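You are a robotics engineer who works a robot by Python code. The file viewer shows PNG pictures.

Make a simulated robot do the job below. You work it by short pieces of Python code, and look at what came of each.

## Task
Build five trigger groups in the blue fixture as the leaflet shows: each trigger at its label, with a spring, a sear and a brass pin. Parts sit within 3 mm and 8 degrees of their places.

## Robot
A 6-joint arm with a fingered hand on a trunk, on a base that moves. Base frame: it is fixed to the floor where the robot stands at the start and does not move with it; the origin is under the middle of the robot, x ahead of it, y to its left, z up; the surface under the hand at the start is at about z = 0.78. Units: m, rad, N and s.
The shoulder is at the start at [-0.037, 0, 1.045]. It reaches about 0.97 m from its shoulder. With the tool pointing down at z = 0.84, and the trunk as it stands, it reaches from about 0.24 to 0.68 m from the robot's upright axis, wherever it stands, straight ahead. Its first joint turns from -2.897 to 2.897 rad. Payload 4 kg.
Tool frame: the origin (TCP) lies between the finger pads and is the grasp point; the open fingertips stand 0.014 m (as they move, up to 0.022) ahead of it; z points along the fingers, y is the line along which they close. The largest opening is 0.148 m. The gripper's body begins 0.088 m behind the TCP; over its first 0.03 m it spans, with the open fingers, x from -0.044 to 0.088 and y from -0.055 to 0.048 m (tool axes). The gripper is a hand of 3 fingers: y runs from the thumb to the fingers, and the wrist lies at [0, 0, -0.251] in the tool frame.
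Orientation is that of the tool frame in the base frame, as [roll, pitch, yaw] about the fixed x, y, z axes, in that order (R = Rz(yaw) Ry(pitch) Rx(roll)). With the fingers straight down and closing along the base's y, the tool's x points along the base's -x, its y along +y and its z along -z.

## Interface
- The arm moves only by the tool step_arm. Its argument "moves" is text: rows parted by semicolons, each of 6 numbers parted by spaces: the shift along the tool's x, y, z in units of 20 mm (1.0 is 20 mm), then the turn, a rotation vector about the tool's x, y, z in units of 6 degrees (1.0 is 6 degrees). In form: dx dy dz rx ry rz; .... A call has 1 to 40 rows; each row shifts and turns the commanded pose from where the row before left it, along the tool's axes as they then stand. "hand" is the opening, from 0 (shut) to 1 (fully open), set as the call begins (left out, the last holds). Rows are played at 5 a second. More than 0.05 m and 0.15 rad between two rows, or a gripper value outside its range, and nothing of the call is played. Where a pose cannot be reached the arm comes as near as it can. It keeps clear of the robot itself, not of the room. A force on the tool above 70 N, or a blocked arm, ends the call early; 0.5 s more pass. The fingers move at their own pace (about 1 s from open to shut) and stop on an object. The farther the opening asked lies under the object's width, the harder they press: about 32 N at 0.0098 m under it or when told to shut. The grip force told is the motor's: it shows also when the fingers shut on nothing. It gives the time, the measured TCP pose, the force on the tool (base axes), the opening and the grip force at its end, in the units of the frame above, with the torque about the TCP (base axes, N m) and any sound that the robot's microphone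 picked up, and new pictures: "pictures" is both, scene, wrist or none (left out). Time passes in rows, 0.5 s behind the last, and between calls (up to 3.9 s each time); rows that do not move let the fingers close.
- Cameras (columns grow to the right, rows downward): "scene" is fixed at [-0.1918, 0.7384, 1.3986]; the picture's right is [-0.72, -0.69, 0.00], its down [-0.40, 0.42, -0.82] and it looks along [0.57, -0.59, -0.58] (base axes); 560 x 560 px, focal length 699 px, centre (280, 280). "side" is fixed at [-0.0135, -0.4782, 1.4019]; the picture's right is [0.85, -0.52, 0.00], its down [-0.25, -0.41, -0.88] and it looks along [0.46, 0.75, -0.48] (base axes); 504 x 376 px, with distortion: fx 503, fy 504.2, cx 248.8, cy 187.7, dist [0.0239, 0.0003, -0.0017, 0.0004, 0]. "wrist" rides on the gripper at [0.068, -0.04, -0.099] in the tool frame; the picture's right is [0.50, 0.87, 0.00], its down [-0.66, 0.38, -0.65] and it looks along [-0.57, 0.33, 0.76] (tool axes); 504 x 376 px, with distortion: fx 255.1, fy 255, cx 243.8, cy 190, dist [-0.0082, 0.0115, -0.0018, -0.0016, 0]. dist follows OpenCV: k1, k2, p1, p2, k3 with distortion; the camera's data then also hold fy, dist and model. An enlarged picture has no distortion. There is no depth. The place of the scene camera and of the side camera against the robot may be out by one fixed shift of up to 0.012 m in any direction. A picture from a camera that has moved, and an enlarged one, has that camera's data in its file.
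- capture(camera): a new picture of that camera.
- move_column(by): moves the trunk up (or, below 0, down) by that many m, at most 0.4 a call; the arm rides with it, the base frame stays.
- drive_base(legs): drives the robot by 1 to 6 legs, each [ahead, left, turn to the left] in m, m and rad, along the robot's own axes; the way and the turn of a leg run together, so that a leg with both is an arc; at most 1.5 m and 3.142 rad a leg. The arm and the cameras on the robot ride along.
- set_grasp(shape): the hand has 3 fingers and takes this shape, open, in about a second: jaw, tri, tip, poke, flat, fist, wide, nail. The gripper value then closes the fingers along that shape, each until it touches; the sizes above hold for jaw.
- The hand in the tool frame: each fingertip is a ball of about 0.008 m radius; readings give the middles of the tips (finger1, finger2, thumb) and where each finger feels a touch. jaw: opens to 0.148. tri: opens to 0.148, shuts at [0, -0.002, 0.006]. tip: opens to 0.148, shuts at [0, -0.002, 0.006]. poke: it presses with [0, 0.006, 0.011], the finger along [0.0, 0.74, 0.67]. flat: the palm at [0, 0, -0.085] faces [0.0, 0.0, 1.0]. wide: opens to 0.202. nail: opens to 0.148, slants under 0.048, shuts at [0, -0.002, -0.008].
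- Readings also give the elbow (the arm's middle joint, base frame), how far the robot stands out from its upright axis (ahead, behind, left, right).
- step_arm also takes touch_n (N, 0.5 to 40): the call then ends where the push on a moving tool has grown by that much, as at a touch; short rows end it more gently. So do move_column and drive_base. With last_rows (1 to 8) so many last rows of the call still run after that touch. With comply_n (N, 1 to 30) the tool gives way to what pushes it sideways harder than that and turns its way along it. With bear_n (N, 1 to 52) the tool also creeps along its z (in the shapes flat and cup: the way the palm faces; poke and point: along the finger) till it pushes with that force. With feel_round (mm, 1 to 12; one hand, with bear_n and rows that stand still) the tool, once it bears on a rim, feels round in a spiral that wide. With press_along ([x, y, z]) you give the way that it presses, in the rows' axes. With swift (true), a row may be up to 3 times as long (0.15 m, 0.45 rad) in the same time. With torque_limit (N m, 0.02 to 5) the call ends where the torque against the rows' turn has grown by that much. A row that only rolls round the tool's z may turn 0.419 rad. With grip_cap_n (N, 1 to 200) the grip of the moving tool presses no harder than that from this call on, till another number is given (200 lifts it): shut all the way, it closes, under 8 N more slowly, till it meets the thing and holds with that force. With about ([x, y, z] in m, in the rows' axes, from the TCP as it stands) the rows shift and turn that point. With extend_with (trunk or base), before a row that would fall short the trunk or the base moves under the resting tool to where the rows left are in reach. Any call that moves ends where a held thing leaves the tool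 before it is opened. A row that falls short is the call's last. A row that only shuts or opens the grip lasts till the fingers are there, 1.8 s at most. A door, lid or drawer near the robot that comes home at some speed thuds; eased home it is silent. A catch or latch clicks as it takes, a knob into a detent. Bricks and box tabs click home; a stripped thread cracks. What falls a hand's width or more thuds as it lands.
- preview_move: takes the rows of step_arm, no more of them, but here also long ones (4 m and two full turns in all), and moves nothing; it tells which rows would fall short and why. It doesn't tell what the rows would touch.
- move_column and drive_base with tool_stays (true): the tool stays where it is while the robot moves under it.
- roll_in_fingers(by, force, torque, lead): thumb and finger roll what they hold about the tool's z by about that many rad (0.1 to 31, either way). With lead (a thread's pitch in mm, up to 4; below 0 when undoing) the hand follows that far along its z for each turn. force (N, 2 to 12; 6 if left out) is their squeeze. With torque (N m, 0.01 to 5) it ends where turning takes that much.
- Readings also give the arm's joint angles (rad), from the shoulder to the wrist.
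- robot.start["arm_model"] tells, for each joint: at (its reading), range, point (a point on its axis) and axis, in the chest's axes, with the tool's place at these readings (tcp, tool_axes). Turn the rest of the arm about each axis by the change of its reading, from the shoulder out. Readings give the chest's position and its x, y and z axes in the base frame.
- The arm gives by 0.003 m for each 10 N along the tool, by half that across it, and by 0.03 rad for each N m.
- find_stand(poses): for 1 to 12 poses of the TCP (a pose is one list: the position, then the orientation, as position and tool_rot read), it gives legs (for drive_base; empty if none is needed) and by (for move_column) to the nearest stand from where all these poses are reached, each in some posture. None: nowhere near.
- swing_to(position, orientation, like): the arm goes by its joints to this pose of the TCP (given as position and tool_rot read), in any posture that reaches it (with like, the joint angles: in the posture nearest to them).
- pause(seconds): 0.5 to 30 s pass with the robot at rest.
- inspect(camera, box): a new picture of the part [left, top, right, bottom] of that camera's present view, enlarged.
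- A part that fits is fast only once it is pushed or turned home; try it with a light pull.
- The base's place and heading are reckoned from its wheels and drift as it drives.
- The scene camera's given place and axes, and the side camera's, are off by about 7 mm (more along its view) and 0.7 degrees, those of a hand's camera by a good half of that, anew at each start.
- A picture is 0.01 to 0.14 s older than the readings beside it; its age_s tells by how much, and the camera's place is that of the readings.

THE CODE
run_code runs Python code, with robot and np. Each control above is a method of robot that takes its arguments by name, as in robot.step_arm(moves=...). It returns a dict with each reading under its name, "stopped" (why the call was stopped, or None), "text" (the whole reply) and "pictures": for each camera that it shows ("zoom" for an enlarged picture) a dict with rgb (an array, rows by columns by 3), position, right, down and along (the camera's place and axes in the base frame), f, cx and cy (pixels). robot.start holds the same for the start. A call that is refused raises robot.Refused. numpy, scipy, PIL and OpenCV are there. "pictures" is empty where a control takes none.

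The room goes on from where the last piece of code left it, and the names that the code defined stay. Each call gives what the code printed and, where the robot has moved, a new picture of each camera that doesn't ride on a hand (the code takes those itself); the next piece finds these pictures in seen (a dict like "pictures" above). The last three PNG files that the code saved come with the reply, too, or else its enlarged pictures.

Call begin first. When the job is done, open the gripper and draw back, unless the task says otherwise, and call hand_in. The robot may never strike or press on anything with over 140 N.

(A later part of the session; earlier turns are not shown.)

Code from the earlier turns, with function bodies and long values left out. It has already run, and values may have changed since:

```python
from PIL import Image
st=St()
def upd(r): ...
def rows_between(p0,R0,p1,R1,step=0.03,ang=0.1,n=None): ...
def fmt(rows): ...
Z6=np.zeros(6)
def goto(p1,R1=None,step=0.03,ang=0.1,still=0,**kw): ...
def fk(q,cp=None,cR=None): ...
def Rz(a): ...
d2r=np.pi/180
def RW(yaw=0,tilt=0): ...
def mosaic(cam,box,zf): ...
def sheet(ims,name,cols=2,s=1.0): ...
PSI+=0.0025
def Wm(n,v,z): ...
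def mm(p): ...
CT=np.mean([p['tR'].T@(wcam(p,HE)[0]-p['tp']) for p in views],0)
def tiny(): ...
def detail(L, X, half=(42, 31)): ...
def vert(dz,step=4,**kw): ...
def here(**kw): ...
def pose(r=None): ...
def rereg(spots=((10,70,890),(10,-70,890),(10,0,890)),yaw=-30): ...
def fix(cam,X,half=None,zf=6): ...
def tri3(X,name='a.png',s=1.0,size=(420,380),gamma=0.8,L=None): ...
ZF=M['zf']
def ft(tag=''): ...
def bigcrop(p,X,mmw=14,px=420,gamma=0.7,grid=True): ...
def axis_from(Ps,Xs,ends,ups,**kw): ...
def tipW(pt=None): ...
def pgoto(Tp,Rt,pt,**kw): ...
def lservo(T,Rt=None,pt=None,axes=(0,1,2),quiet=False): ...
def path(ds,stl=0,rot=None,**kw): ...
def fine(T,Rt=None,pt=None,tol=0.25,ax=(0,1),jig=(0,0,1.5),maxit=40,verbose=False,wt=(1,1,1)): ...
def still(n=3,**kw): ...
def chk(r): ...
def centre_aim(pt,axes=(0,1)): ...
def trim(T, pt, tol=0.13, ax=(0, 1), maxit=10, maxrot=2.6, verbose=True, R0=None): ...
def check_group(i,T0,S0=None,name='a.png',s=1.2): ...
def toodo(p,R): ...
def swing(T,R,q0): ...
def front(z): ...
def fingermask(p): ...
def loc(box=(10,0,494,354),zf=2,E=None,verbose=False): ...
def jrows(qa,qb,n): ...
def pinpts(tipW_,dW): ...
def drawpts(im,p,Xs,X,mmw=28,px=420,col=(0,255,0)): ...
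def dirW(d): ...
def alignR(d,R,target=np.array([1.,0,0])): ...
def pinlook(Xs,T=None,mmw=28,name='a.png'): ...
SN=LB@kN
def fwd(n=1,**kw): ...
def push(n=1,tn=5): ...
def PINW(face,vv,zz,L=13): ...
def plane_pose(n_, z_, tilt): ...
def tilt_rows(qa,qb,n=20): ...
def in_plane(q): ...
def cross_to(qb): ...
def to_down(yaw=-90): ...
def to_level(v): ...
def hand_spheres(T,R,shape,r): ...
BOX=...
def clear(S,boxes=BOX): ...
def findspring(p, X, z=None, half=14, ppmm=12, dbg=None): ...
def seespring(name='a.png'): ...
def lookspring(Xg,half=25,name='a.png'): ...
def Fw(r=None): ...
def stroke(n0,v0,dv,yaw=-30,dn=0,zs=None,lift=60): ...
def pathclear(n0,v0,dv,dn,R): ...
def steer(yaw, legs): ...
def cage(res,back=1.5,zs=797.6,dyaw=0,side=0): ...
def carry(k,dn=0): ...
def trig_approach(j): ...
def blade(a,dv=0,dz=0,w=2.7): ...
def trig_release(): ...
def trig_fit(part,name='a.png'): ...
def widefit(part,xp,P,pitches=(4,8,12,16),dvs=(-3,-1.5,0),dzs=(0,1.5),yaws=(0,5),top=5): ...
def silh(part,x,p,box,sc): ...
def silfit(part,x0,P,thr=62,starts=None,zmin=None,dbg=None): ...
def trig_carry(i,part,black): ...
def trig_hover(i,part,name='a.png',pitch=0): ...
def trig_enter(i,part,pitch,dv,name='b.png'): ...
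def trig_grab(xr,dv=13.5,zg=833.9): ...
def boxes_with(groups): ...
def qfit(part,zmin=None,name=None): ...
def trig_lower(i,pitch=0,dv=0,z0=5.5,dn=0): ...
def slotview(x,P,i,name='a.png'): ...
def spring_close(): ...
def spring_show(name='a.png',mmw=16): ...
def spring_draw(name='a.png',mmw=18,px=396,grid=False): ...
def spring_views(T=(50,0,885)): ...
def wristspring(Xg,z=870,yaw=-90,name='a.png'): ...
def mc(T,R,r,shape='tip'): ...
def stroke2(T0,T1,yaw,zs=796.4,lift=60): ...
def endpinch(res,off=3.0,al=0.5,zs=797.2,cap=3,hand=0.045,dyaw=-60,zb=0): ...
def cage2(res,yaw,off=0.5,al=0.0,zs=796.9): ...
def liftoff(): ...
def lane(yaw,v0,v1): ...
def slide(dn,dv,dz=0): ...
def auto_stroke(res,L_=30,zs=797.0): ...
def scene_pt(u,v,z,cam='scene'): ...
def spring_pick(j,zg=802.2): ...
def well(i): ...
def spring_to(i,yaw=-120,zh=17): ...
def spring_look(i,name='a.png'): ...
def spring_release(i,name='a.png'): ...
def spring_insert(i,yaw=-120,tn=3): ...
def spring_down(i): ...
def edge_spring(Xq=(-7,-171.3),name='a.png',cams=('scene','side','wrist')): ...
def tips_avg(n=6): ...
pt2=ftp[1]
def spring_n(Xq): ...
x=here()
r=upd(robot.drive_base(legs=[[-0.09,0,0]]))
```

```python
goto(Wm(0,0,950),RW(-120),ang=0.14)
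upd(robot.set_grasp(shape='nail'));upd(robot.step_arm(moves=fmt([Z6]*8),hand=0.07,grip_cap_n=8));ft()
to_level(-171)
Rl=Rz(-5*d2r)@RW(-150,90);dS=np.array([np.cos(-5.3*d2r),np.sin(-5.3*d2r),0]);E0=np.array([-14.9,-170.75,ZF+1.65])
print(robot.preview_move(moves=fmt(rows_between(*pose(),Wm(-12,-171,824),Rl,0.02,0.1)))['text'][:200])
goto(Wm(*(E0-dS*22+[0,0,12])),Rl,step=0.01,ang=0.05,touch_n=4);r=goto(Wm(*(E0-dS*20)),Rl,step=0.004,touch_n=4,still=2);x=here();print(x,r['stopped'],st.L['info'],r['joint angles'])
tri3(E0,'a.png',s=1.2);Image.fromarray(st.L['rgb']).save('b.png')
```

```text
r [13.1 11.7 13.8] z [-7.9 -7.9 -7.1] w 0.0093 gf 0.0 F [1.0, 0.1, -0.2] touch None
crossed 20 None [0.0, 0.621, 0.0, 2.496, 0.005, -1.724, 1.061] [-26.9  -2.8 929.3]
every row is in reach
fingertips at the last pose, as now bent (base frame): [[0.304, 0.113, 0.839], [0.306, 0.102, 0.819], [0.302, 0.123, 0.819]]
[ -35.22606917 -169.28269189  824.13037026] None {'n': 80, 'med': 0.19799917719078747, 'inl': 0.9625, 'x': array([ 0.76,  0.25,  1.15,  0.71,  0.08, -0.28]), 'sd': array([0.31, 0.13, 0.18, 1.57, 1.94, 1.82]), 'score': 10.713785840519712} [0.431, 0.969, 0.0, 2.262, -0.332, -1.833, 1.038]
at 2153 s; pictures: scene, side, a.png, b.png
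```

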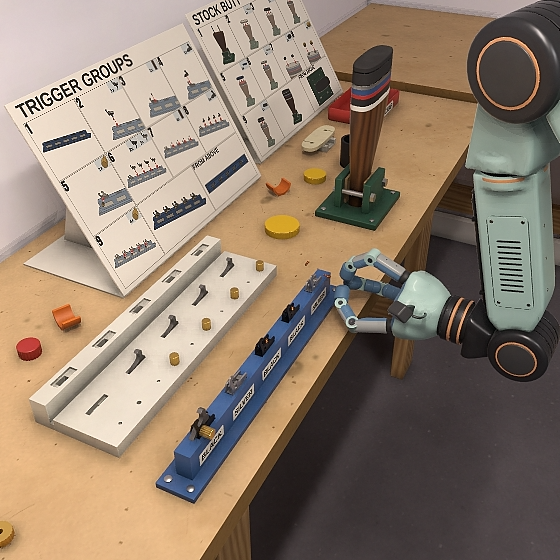

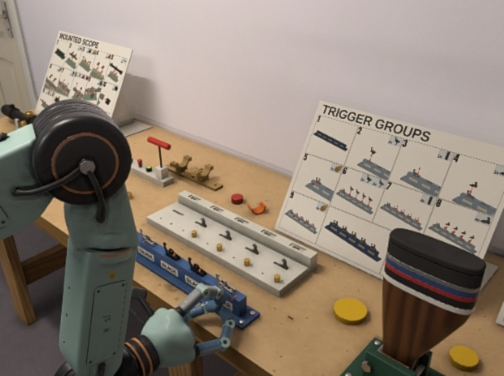

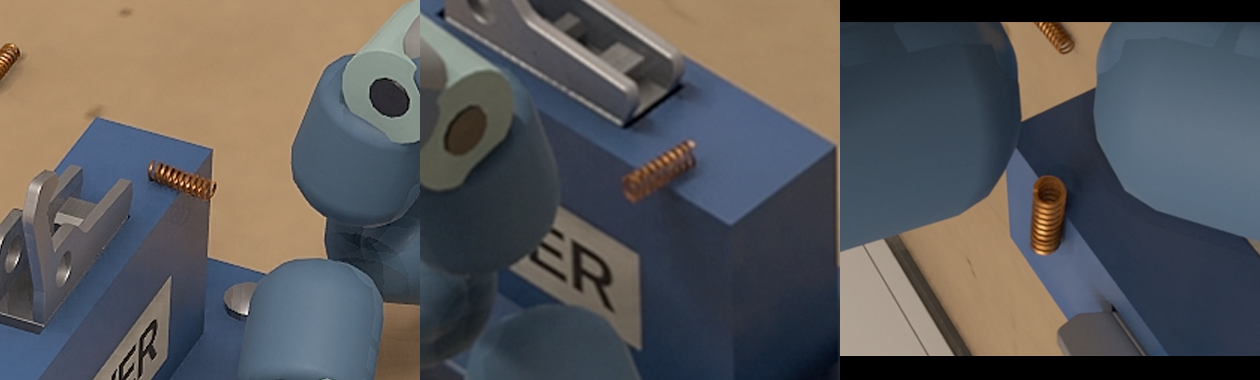

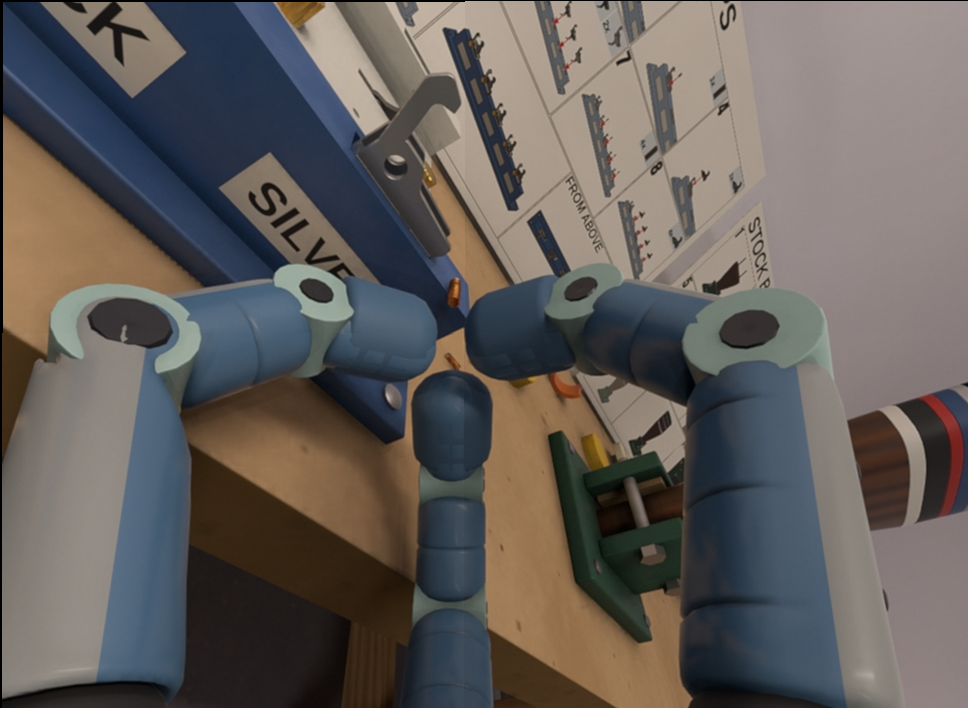

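```python
pc=np.array([-0.2,0.7,0.0]);G=E0+dS*2.7+[0,0,0.12];print(G)
def level_approach(G,Rl):
    x=fine(G-4*SN,Rl,pc,0.3,ax=(0,1,2),jig=(-1.5,0,0),wt=(0.7,1,1),maxit=30)
    for k in range(4):
        r=path([SN/2,SN/2],stl=2,touch_n=3);here();e=tipW(pc)-G;print(e.round(2),Fw(),r['stopped'],r.get('touch'))
        if r['stopped'] or r.get('touch'): break
        if abs(e[2])>0.6: path([(0,0,-0.6*np.sign(e[2]))],stl=2);here();print(' z fix',(tipW(pc)-G).round(2))
level_approach(G,Rl)
def level_view(E0,dS,name='a.png'):
    Ps=[fix('scene',E0),fix('side',E0),detail(st.L,E0)];t=np.linspace(0,2*np.pi,20,endpoint=False);a=np.cross(dS,[0,0,1.]);ims=[]
    for p in Ps:
        im=bigcrop(p,E0,26,420,grid=False);drawpts(im,p,E0,E0+1.65*(np.outer(np.cos(t),a)+np.outer(np.sin(t),[0,0,1.])),26,420);drawpts(im,p,E0,np.array([tipW(pc+[0,0,z]) for z in (-4,-2,0,2,4)]),26,420,(255,0,0));ims.append(im)
    sheet(ims,name,3)
level_view(E0,dS)
```

```text
[ -12.21154331 -170.99940059  824.19185952]
fine 5 err [ 0.03 -0.24  0.  ] [-0.6  1.6 -3.1]
[-6.7   0.3  -0.08] [-0.   0.3  0.2] None None
[-4.36  0.27 -0.14] [-0.3 -0.1  0.1] None None
[-1.66  0.24 -0.34] [-0.2 -0.4 -0.2] None None
[-0.04 -0.05 -0.25] [-0.6 -0.3  0.3] None None
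at 2162 s; pictures: scene, side, a.png
```

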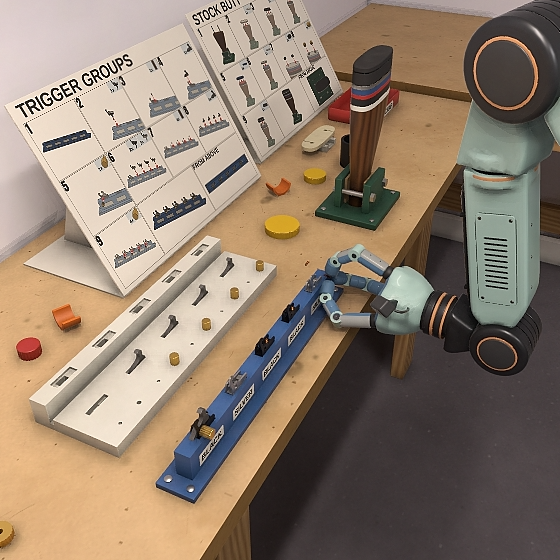

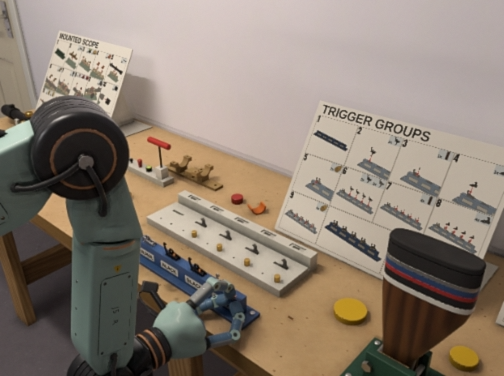

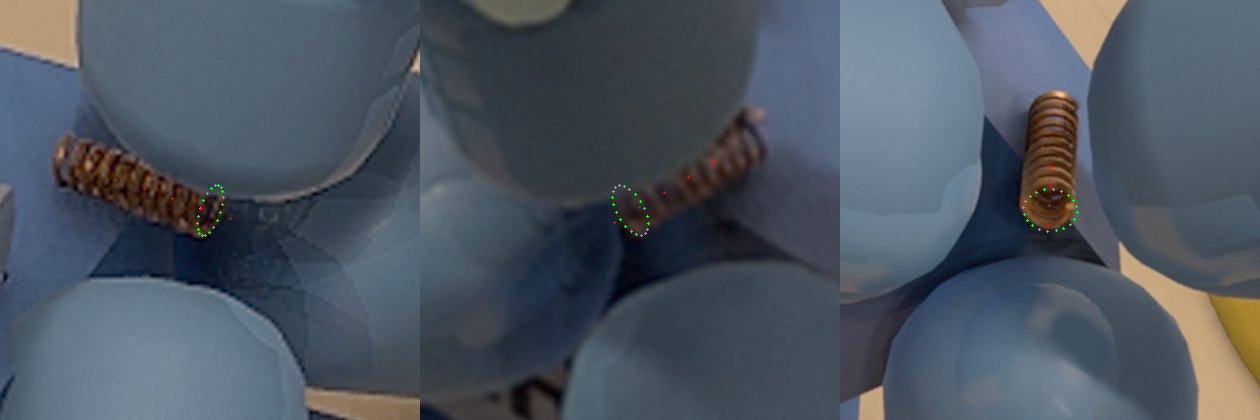

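```python
still(9,hand=0.0,grip_cap_n=4);ft();here()
sb=st.L['vR'].T@(Wm(*(E0+dS*11.1))-st.L['vp'])*1e3;sd=st.L['vR'].T@Rz(PSI)@dS;print(sb,sd)
chk(vert(3,step=1,stl=1));ft();chk(path([(-0.3,0,2.5)]*8,stl=2));ft();here()
X=tipW(sb);st.allp=[fix(c_,X,half=(22,22)) for c_ in ('scene','side')];spring_draw('a.png',16,480,grid=True)
```

```text
r [7.8 6.5 6.9] z [-6.5 -7.2 -7.5] w 0.0 gf 4.4 F [0.3, 0.2, 0.2] touch None
[-0.14847044  0.7322909   8.64420725] [0.00064373 0.00449811 0.99998968]
 r [7.8 6.5 6.9] z [-6.5 -7.2 -7.5] w 0.0 gf 3.9 F [0.3, -0.3, -0.5] touch None
 r [7.8 6.5 6.9] z [-6.5 -7.2 -7.5] w 0.0 gf 3.7 F [0.1, -0.3, 0.1] touch None
at 2168 s; pictures: scene, side, a.png
```

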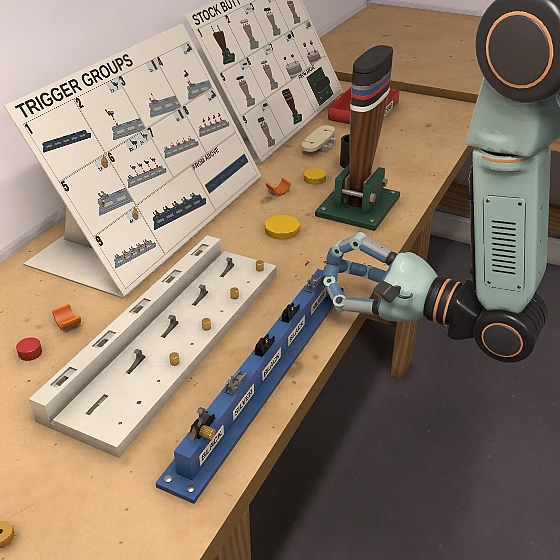

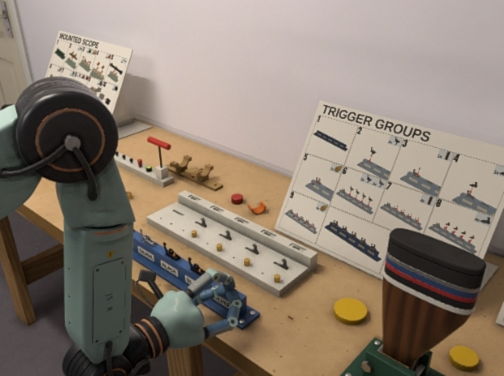

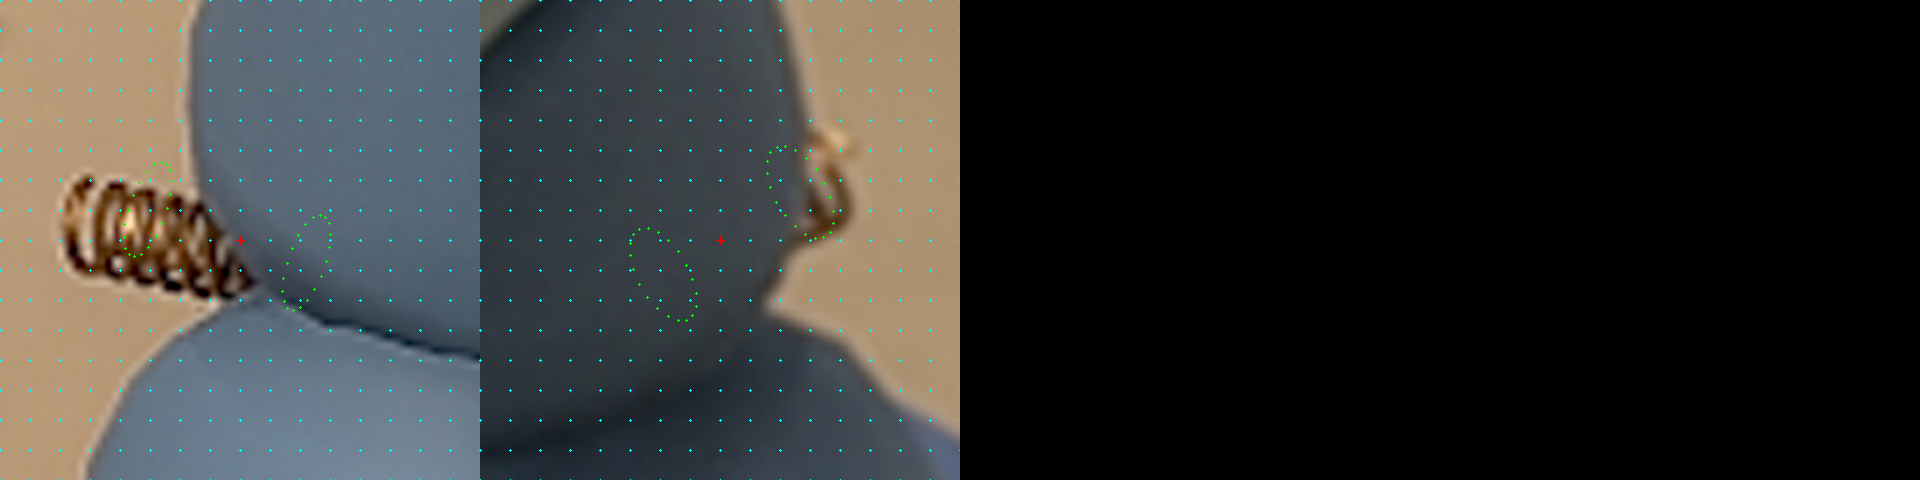

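```python
sb,sd=axis_from(st.allp,st.Xs,[(84,226),(826-480,186)],[(215,251),(700-480,262)],mmw=16,px=480)
P0=st.allp;still(10);here();st.allp=P0+[fix(c_,X,half=(22,22)) for c_ in ('scene','side')];spring_draw('a.png',16,400,grid=False)
```

```text
end [-0.72 -0.41 10.51] dir [-0.034 -0.117  0.992] deg [-2.  -6.8] gap 0.15 at z=8.5 [-0.65 -0.17  8.5 ]
at 2170 s; pictures: scene, side, a.png
```

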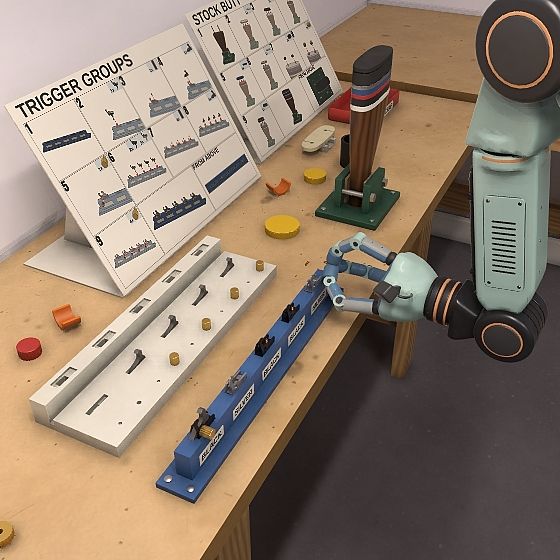

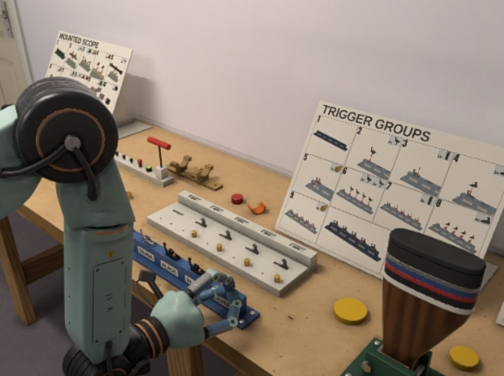

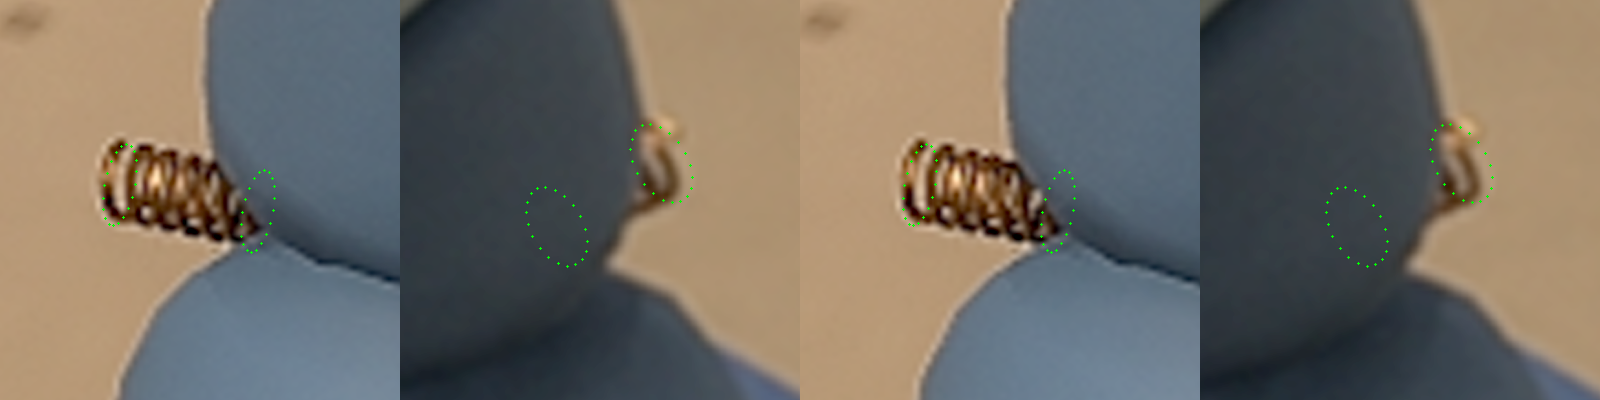

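```python
sb[2]=10.35;Rl0=RW(-150,90)
chk(pgoto((-20,-174,846),Rl0,sb,step=0.004,ang=0.03));chk(pgoto((-17,-174,819.8),Rl0,sb,step=0.004,touch_n=4,still=1))
x=lservo((-13.1,-174,819.8),None,sb);print(x,mc(mm(st.L['vp']),st.vR,7,'nail'))
for k in range(8):
    r=chk(path([(0.75,0,0)],stl=2,touch_n=4));here();x=tipW(sb);print(x.round(2),Fw(),r.get('touch'))
    if x[0]>-9.1 or r['stopped']: break
push_in=x[0]+10
chk(path([(-1,0,0)]*8));chk(path([(0,0,3)]*9,stl=2));here();sb=sb-sd*push_in
X=tipW(sb);st.allp=[fix(c_,X,half=(22,22)) for c_ in ('scene','side')];spring_draw('a.png',16,480,grid=True);print(sb,st.r.get('touch'))
```

```text
lservo err [ 0.28  0.26 -0.39] 
[ -13.37971906 -174.26125216  820.18642062] {}
[ -12.61 -173.82  820.19] [-0.6  0.1 -0.5] None
[ -12.09 -174.73  820.16] [-0.2 -0.1  0.9] None
[ -11.31 -174.28  820.26] [-0.3 -0.3 -0.8] None
[  -9.96 -174.57  820.1 ] [ 0.2 -0.5  0.8] None
[  -9.36 -174.21  820.14] [-0.2 -0.4 -0.2] None
[  -8.37 -174.45  820.12] [-0.4 -0.2  0. ] None
[-0.66651288 -0.21886503  8.73374427] None
at 2185 s; pictures: scene, side, a.png
```

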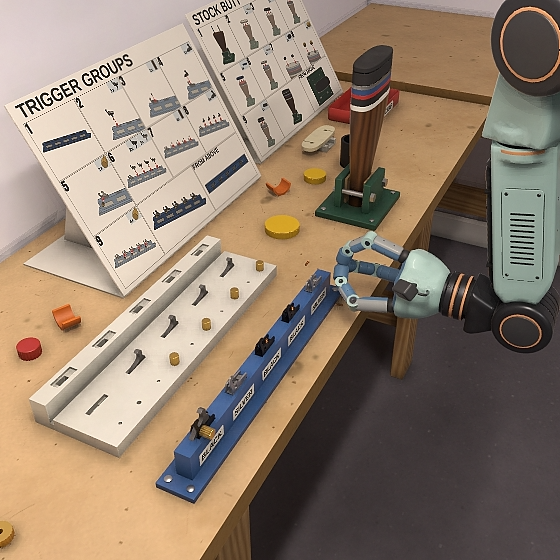

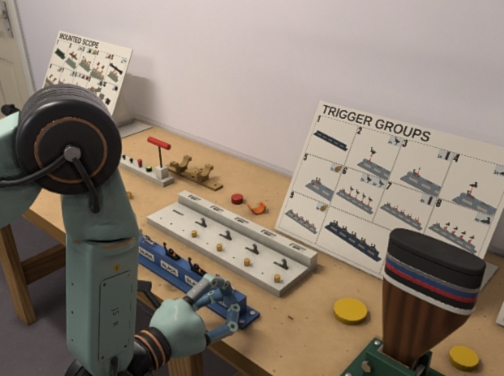

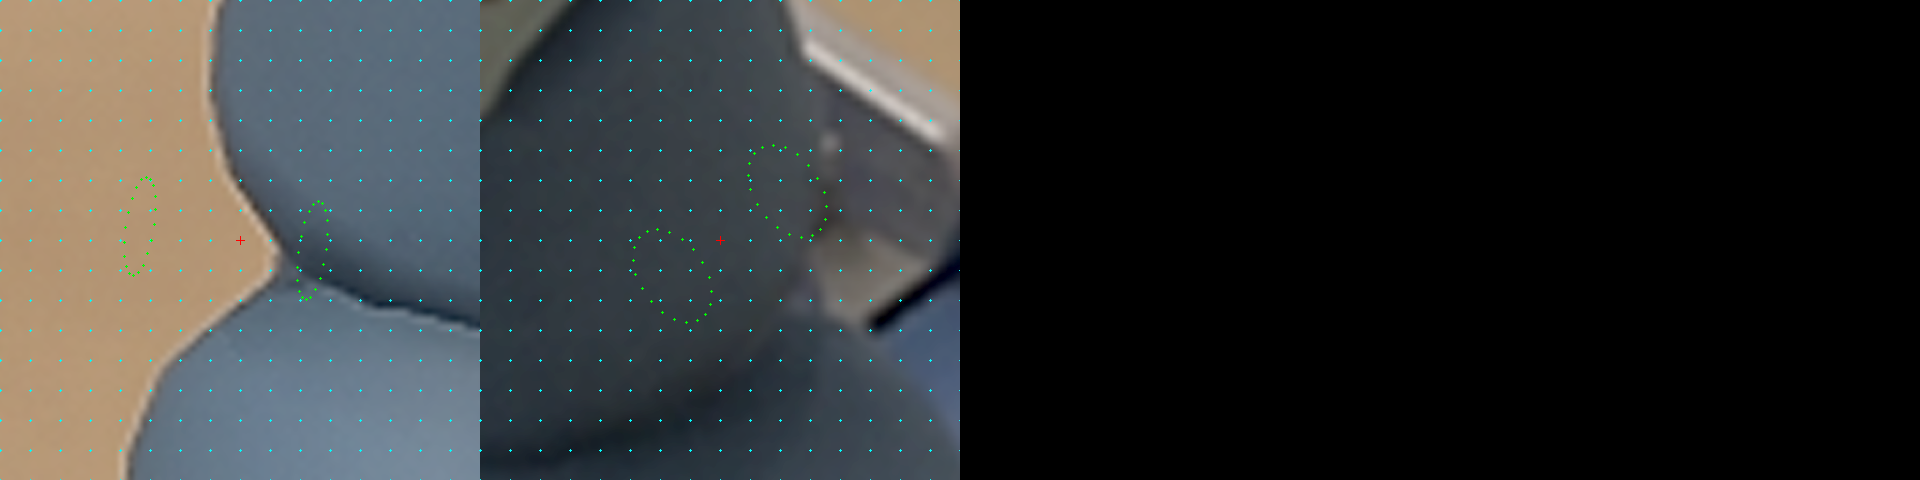

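```python
goto(Wm(-50,-174,900),step=0.01);goto(Wm(-50,-60,915),step=0.015,still=1)
ps=mosaic('scene',(300,260,393,353),6);pd_=mosaic('side',(200,280,284,343),6)
Image.fromarray(ps['rgb']).save('a.png');Image.fromarray(pd_['rgb']).save('b.png')
```

```text
at 2189 s; pictures: scene, side, a.png, b.png
```

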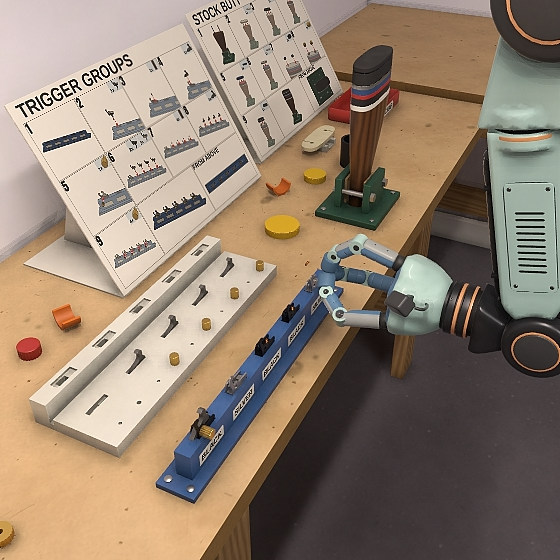

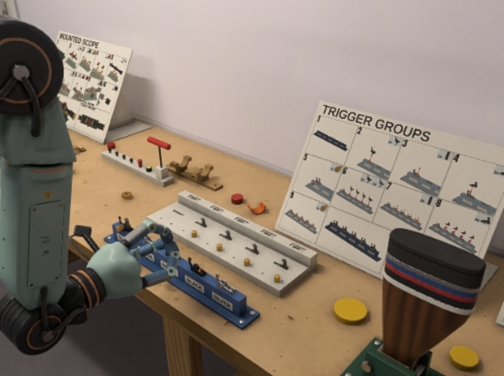

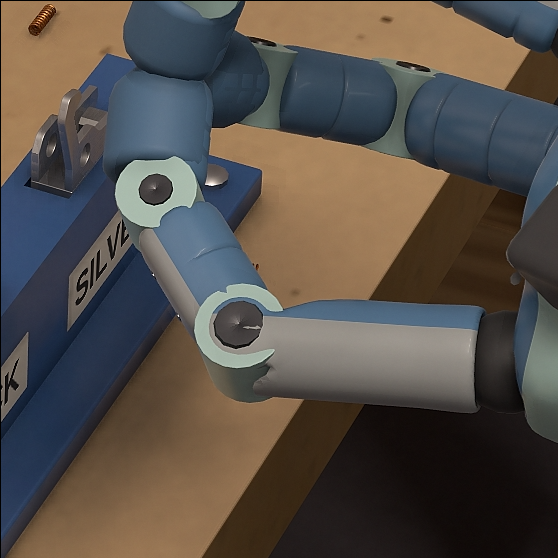

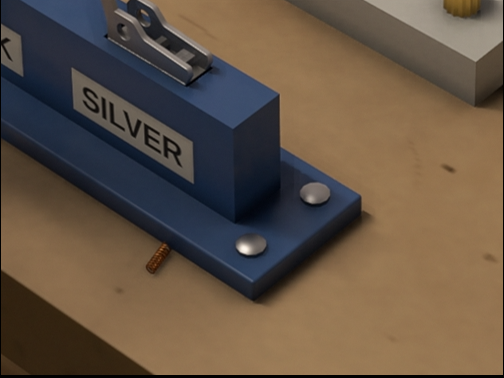

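```python
def to_down(yaw=-90,n0=45):
    p_,R_=pose();x=mm(p_)
    if x[2]<895:
        if x[0]>-22: chk(goto(Wm(-22,x[1],x[2]),step=0.004))
        chk(goto(Wm(min(x[0],-22),x[1],905),step=0.008))
    chk(goto(Wm(n0,x[1]*0.75,935),RW(-150,90),step=0.01,ang=0.05))
    q=plane_pose(n0,940,90);pt,Rt,_=fk(q);chk(goto(pt,Rt,step=0.01,ang=0.05));in_plane(q);chk(cross_to(plane_pose(n0,940,0)));return chk(goto(Wm(n0,0,930),RW(yaw),ang=0.06,step=0.01))
to_down(-90);print(st.r['joint angles'])
upd(robot.set_grasp(shape='tip'));upd(robot.step_arm(moves=fmt([Z6]*8),hand=0.2,grip_cap_n=8))
goto(Wm(-30,-190,900),RW(-90),step=0.03);goto(Wm(-35,-190,880),RW(-90),step=0.02,still=2);here()
Xq=np.array([-31,-168,780.05]);ps_=[fix('scene',Xq),fix('side',Xq),detail(st.L,Xq)];out=[findspring(p,Xq,half=18,ppmm=10) for p in ps_];print([o[0] for o in out]);sheet([o[1] for o in out],'a.png',3)
```

```text
crossed 20 None [0.002, 0.538, 0.0, 1.288, -0.002, 1.136, 1.063] [ 46.   -2.3 938.8]
[-0.002, 0.541, 0.0, 1.312, -0.003, 1.107, 0.023]
[{'c': array([ -30.4 , -171.13]), 'az': 19.9, 'L': 10.8, 'W': 5.0}, {'c': array([ -29.91, -171.44]), 'az': 20.3, 'L': 12.4, 'W': 4.2}, {'c': array([ -30.04, -171.45]), 'az': 16.8, 'L': 11.0, 'W': 3.2}]
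at 2209 s; pictures: scene, side, a.png
```

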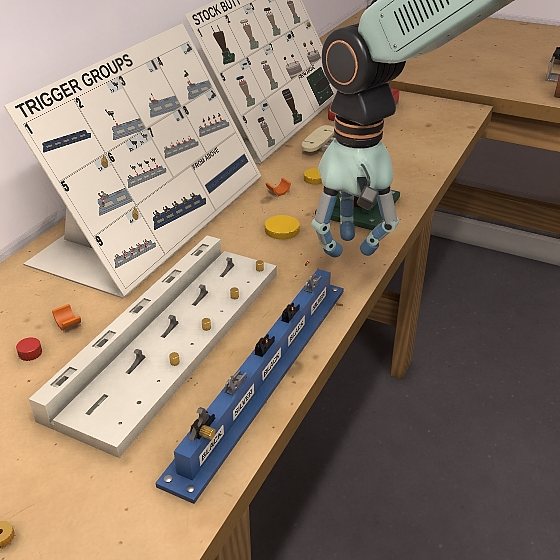

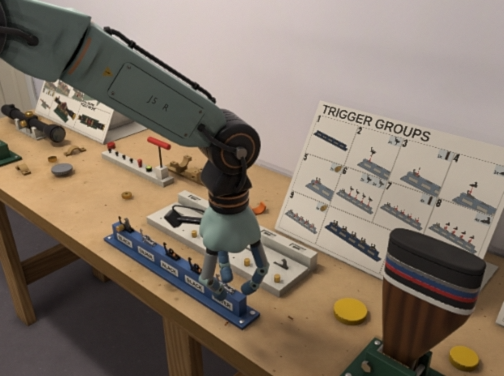

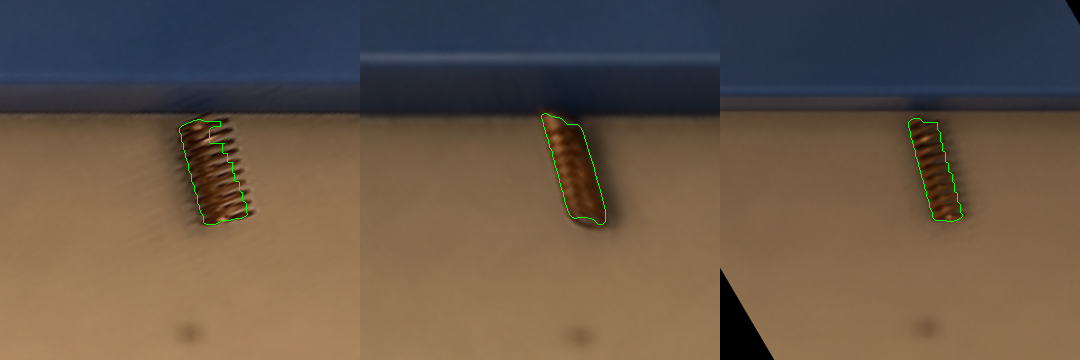

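```python
upd(robot.step_arm(moves=fmt([Z6]*6),hand=0.11));ftp=tips_avg(5);print(ftp.round(1))
def fingerdir(yaw): return [round(float(np.degrees(np.arctan2(*(Rz(PSI).T@RW(yaw)@ftp[k])[[1,0]])))) for k in range(3)]
print(fingerdir(-90))
def push1(k,B0,vec,yaw=-90,zs=795.9,lift=60):
    Rs=RW(yaw);pt=ftp[k].copy();pt[2]=0;B0=np.array(B0,float);T0=mm(Wm(*B0,zs)-Rs@(pt*1e-3));r_=np.hypot(*ftp[k][:2])
    print('clear',mc(T0,Rs,r_),mc(T0+[*vec,0],Rs,r_))
    pgoto((*B0,865),Rs,pt,step=0.02,ang=0.14);r=pgoto((*B0,zs+14),Rs,pt,step=0.006,touch_n=4);assert not r['stopped'] and not r.get('touch'),(r['stopped'],r.get('touch'))
    x=lservo((*B0,zs+6),Rs,pt,quiet=True);r=vert(-5,step=1.25,stl=2,touch_n=4);here();x=tipW(pt)
    for j in range(4):
        if x[2]>zs+0.5 and not r['stopped'] and not r.get('touch'): r=vert(-0.7,touch_n=4,stl=2);here();x=tipW(pt)
    print('down',x.round(2),r['stopped'],r.get('touch'))
    if not r['stopped']:
        e=np.array([*(B0+vec-x[:2]),0]);n_=max(1,int(round(np.linalg.norm(e)/1.3)));m=n_
        while m>0:
            r=path([e/n_]*min(m,14),touch_n=5);m-=14
            if r['stopped']: print(r['stopped']);break
        here();print('to',tipW(pt).round(2),Fw(),r.get('touch'));path([-e/np.linalg.norm(e)]*2)
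    vert(4,step=1);vert(lift,step=14,stl=1)
def sidespring(Xg,name='a.png'):
    Xq=np.array([*Xg,780.05]);here();out=[findspring(p,Xq,half=22,ppmm=8) for p in (fix('side',Xq),detail(st.L,Xq))];print([o[0] for o in out]);sheet([o[1] for o in out],name,2);return out[1][0] or out[0][0]
BOX.pop('bench')
push1(1,(-33.5,-180.5),np.array([-2.5,19.]))
goto(Wm(-35,-185,880),RW(-90),step=0.02,still=2);res=sidespring((-33,-160))
```

```text
[[ 14.    7.5   5.6]
 [-14.    7.6   5.8]
 [ -0.7 -16.4   6.8]]
[62, -62, -178]
clear {'block': 1.7, 'plate': -1.3, 't4': 2.2, 'h4': 2.2} {'block': 4.1, 'plate': 1.1}
weak loc {'n': 49, 'med': 0.14683635340574366, 'inl': 1.0, 'x': array([-0.05,  0.85, -0.07, -0.22, -1.03,  0.26]), 'sd': array([0.23, 0.12, 0.22, 1.74, 1.04, 1.48]), 'score': 7.587476938824404}
weak loc {'n': 49, 'med': 0.14585018986379097, 'inl': 0.9795918367346939, 'x': array([-0.43,  0.08, -0.82, -0.29, -1.09,  0.38]), 'sd': array([0.24, 0.12, 0.22, 1.73, 1.05, 1.52]), 'score': 7.413019011175314}
weak loc {'n': 43, 'med': 0.11591723766284777, 'inl': 1.0, 'x': array([-0.95, -0.34, -0.91, -0.52, -0.87,  0.28]), 'sd': array([0.26, 0.14, 0.22, 1.76, 1.02, 1.56]), 'score': 6.529366586023427}
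weak loc {'n': 42, 'med': 0.12276043361091138, 'inl': 0.9761904761904762, 'x': array([ 0.47,  0.06, -0.92, -0.52,  0.42,  0.02]), 'sd': array([0.27, 0.13, 0.21, 1.83, 1.02, 1.56]), 'score': 6.200629660747904}
weak loc {'n': 41, 'med': 0.11486941713548554, 'inl': 1.0, 'x': array([ 0.61, -0.11,  0.37, -0.32, -0.06,  0.21]), 'sd': array([0.26, 0.13, 0.21, 1.8 , 0.98, 1.47]), 'score': 6.085193933790584}
down [ -33.62 -180.63  795.53] None None
to [ -36.74 -161.03  795.82] [ 0.1 -0.6  0.5] None
[{'c': array([ -32.64, -155.7 ]), 'az': 11.6, 'L': 11.3, 'W': 4.2}, {'c': array([ -32.68, -155.61]), 'az': 7.8, 'L': 10.5, 'W': 2.9}]
at 2230 s; pictures: scene, side, a.png
```

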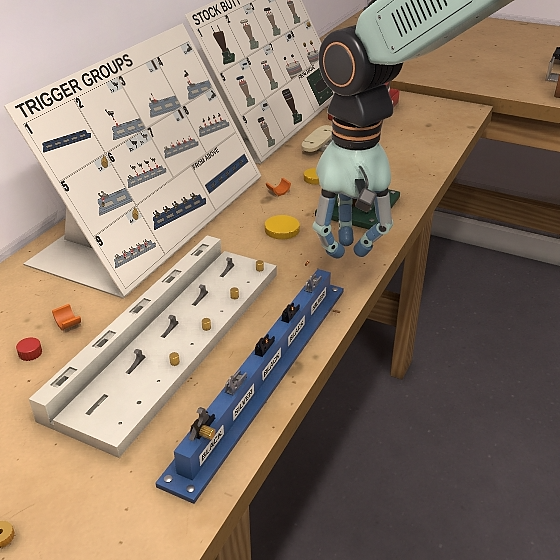

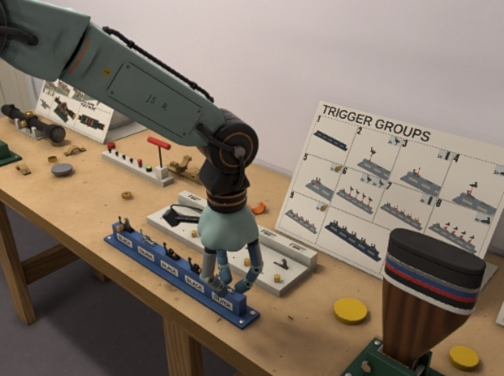

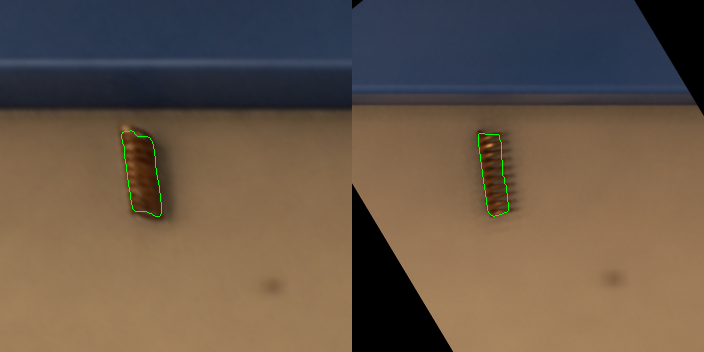

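```python
push1(1,(-36.9,-164.5),np.array([-1.0,19.5]))
goto(Wm(-35,-168,880),RW(-90),step=0.02,still=2);res=sidespring((-34,-142))
```

```text
clear {'block': 5.0, 'plate': 1.9} {'block': 5.9, 'plate': 2.8}
down [ -36.37 -164.44  795.39] None None
to [ -38.89 -145.2   795.74] [ 0.2 -0.5 -0.1] None
[{'c': array([ -33.87, -140.42]), 'az': 0.1, 'L': 10.8, 'W': 4.4}, {'c': array([ -33.8 , -140.37]), 'az': -3.5, 'L': 10.4, 'W': 3.0}]
at 2248 s; pictures: scene, side, a.png
```

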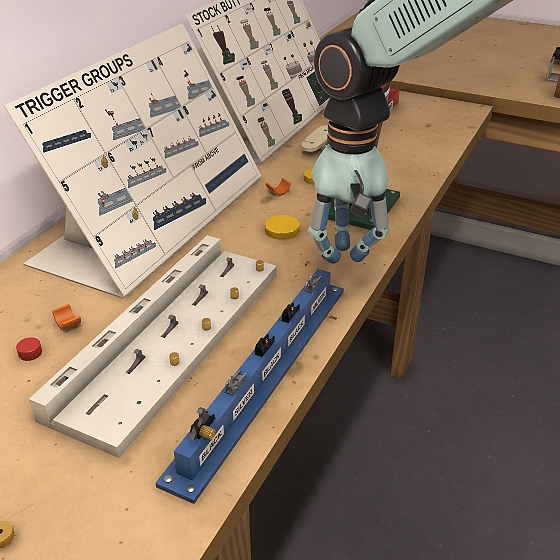

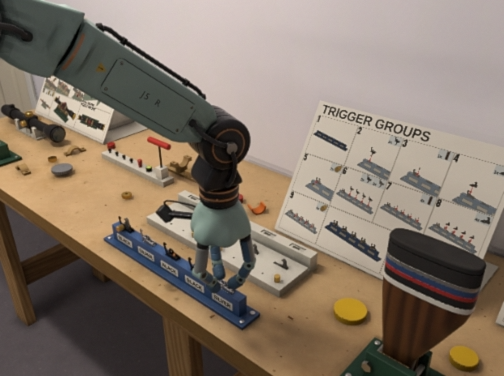

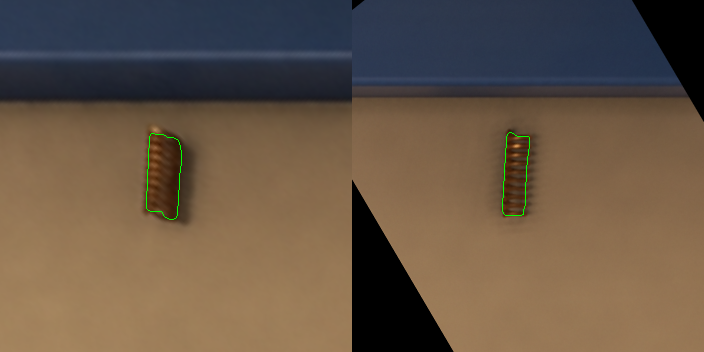

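```python
push1(0,(-34.0,-131.5),np.array([-1.5,-43.]))
goto(Wm(-35,-205,880),RW(-90),step=0.02,still=2);res=sidespring((-35,-178))
```

```text
clear {'block': 2.1, 'plate': -0.9} {'block': 3.6, 'plate': 0.6, 't4': 4.1}
down [ -34.24 -131.59  795.71] None None
weak loc {'n': 42, 'med': 0.10407673255973784, 'inl': 0.7380952380952381, 'x': array([-0.76, -0.36,  0.2 ,  0.05, -0.79, -0.04]), 'sd': array([0.4 , 0.13, 0.4 , 1.88, 1.49, 1.37]), 'score': 5.571918232792691}
to [ -34.61 -174.74  796.23] [-0.3  0.1  0.5] None
[{'c': array([ -35.99, -178.25]), 'az': -7.4, 'L': 11.0, 'W': 4.5}, {'c': array([ -35.86, -178.11]), 'az': -12.7, 'L': 10.8, 'W': 3.1}]
at 2268 s; pictures: scene, side, a.png
```

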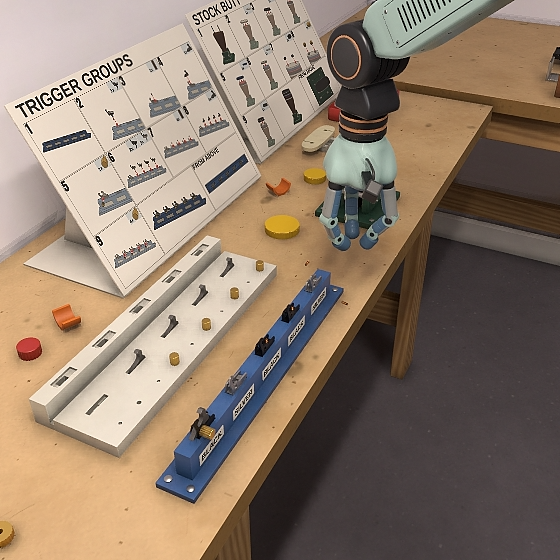

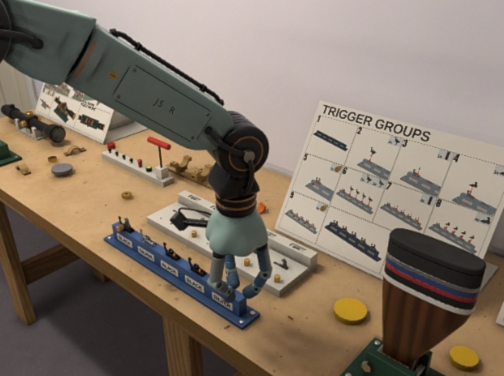

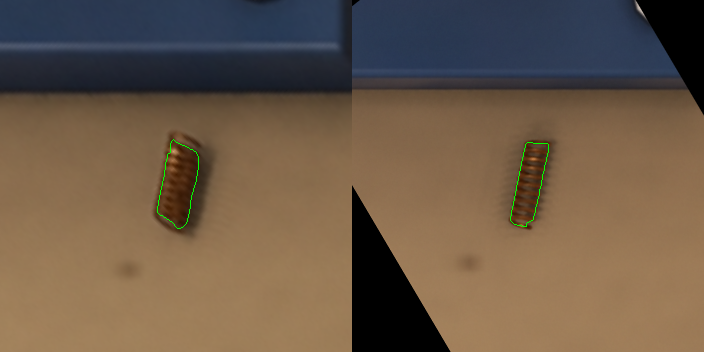

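```python
push1(0,(-38.8,-169.0),np.array([-3.0,-33.]))
goto(Wm(-35,-230,880),RW(-90),step=0.02,still=2);res=sidespring((-38,-205))
```

```text
clear {'plate': 3.6} {}
weak loc {'n': 46, 'med': 0.14655960427881448, 'inl': 0.9782608695652174, 'x': array([-0.19,  0.09,  0.43,  0.01, -0.15, -1.09]), 'sd': array([0.38, 0.14, 0.4 , 1.87, 1.39, 1.37]), 'score': 7.209353289430332}
weak loc {'n': 39, 'med': 0.1369102674060223, 'inl': 0.8717948717948718, 'x': array([ 0.45,  0.29,  0.59,  0.09, -0.09, -0.95]), 'sd': array([0.42, 0.13, 0.4 , 1.86, 1.41, 1.45]), 'score': 6.329299099937487}
weak loc {'n': 42, 'med': 0.16748917281867726, 'inl': 0.9523809523809523, 'x': array([ 0.47,  0.73,  0.24, -0.06,  0.54, -0.91]), 'sd': array([0.39, 0.12, 0.38, 1.86, 1.4 , 1.37]), 'score': 6.355949581967592}
weak loc {'n': 42, 'med': 0.18721287907755313, 'inl': 0.8809523809523809, 'x': array([ 0.49,  0.02, -0.91, -0.14,  1.07, -0.82]), 'sd': array([0.46, 0.15, 0.46, 1.86, 1.55, 1.44]), 'score': 5.9725007892549975}
weak loc {'n': 41, 'med': 0.15151191801023697, 'inl': 0.9024390243902439, 'x': array([-0.51, -0.39, -1.17, -0.23,  0.79, -0.78]), 'sd': array([0.4 , 0.12, 0.38, 1.86, 1.4 , 1.42]), 'score': 6.428603858511511}
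weak loc {'n': 39, 'med': 0.1934248359836782, 'inl': 0.8717948717948718, 'x': array([-0.32, -0.45,  0.31, -0.02, -0.09, -0.93]), 'sd': array([0.4 , 0.12, 0.37, 1.87, 1.37, 1.46]), 'score': 6.252274760245967}
weak loc {'n': 41, 'med': 0.2522794353316281, 'inl': 1.0, 'x': array([ 1.03, -0.36, -0.24,  0.06,  0.89, -0.91]), 'sd': array([0.43, 0.13, 0.41, 1.89, 1.44, 1.42]), 'score': 6.461232569553149}
weak loc {'n': 42, 'med': 0.2319713606596958, 'inl': 0.7619047619047619, 'x': array([-0.68, -0.52, -0.44, -0.08, -0.35, -0.76]), 'sd': array([0.4 , 0.12, 0.34, 1.9 , 1.34, 1.57]), 'score': 5.739513023920442}
weak loc {'n': 40, 'med': 0.18477207975153329, 'inl': 0.8, 'x': array([-0.74, -0.56, -0.35, -0.1 , -0.35, -0.73]), 'sd': array([0.43, 0.13, 0.38, 1.89, 1.37, 1.56]), 'score': 5.910795136180653}
weak loc {'n': 40, 'med': 0.2003972149046797, 'inl': 0.825, 'x': array([-0.16,  0.11, -0.51, -0.08,  0.04, -0.69]), 'sd': array([0.51, 0.14, 0.47, 1.89, 1.55, 1.5 ]), 'score': 5.673399918090466}
down [ -38.92 -169.12  796.32] None None
weak loc {'n': 43, 'med': 0.18748244548674947, 'inl': 0.7906976744186046, 'x': array([ 0.02, -1.44,  0.46, -0.05, -0.42, -0.28]), 'sd': array([0.61, 0.17, 0.55, 1.95, 1.67, 1.49]), 'score': 4.60347177075995}
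to [ -42.16 -201.15  796.68] [1.  0.2 0.1] None
[{'c': array([ -42.8, -205. ]), 'az': -19.0, 'L': 10.1, 'W': 4.3}, {'c': array([ -42.58, -204.83]), 'az': -21.8, 'L': 10.8, 'W': 3.2}]
at 2288 s; pictures: scene, side, a.png
```

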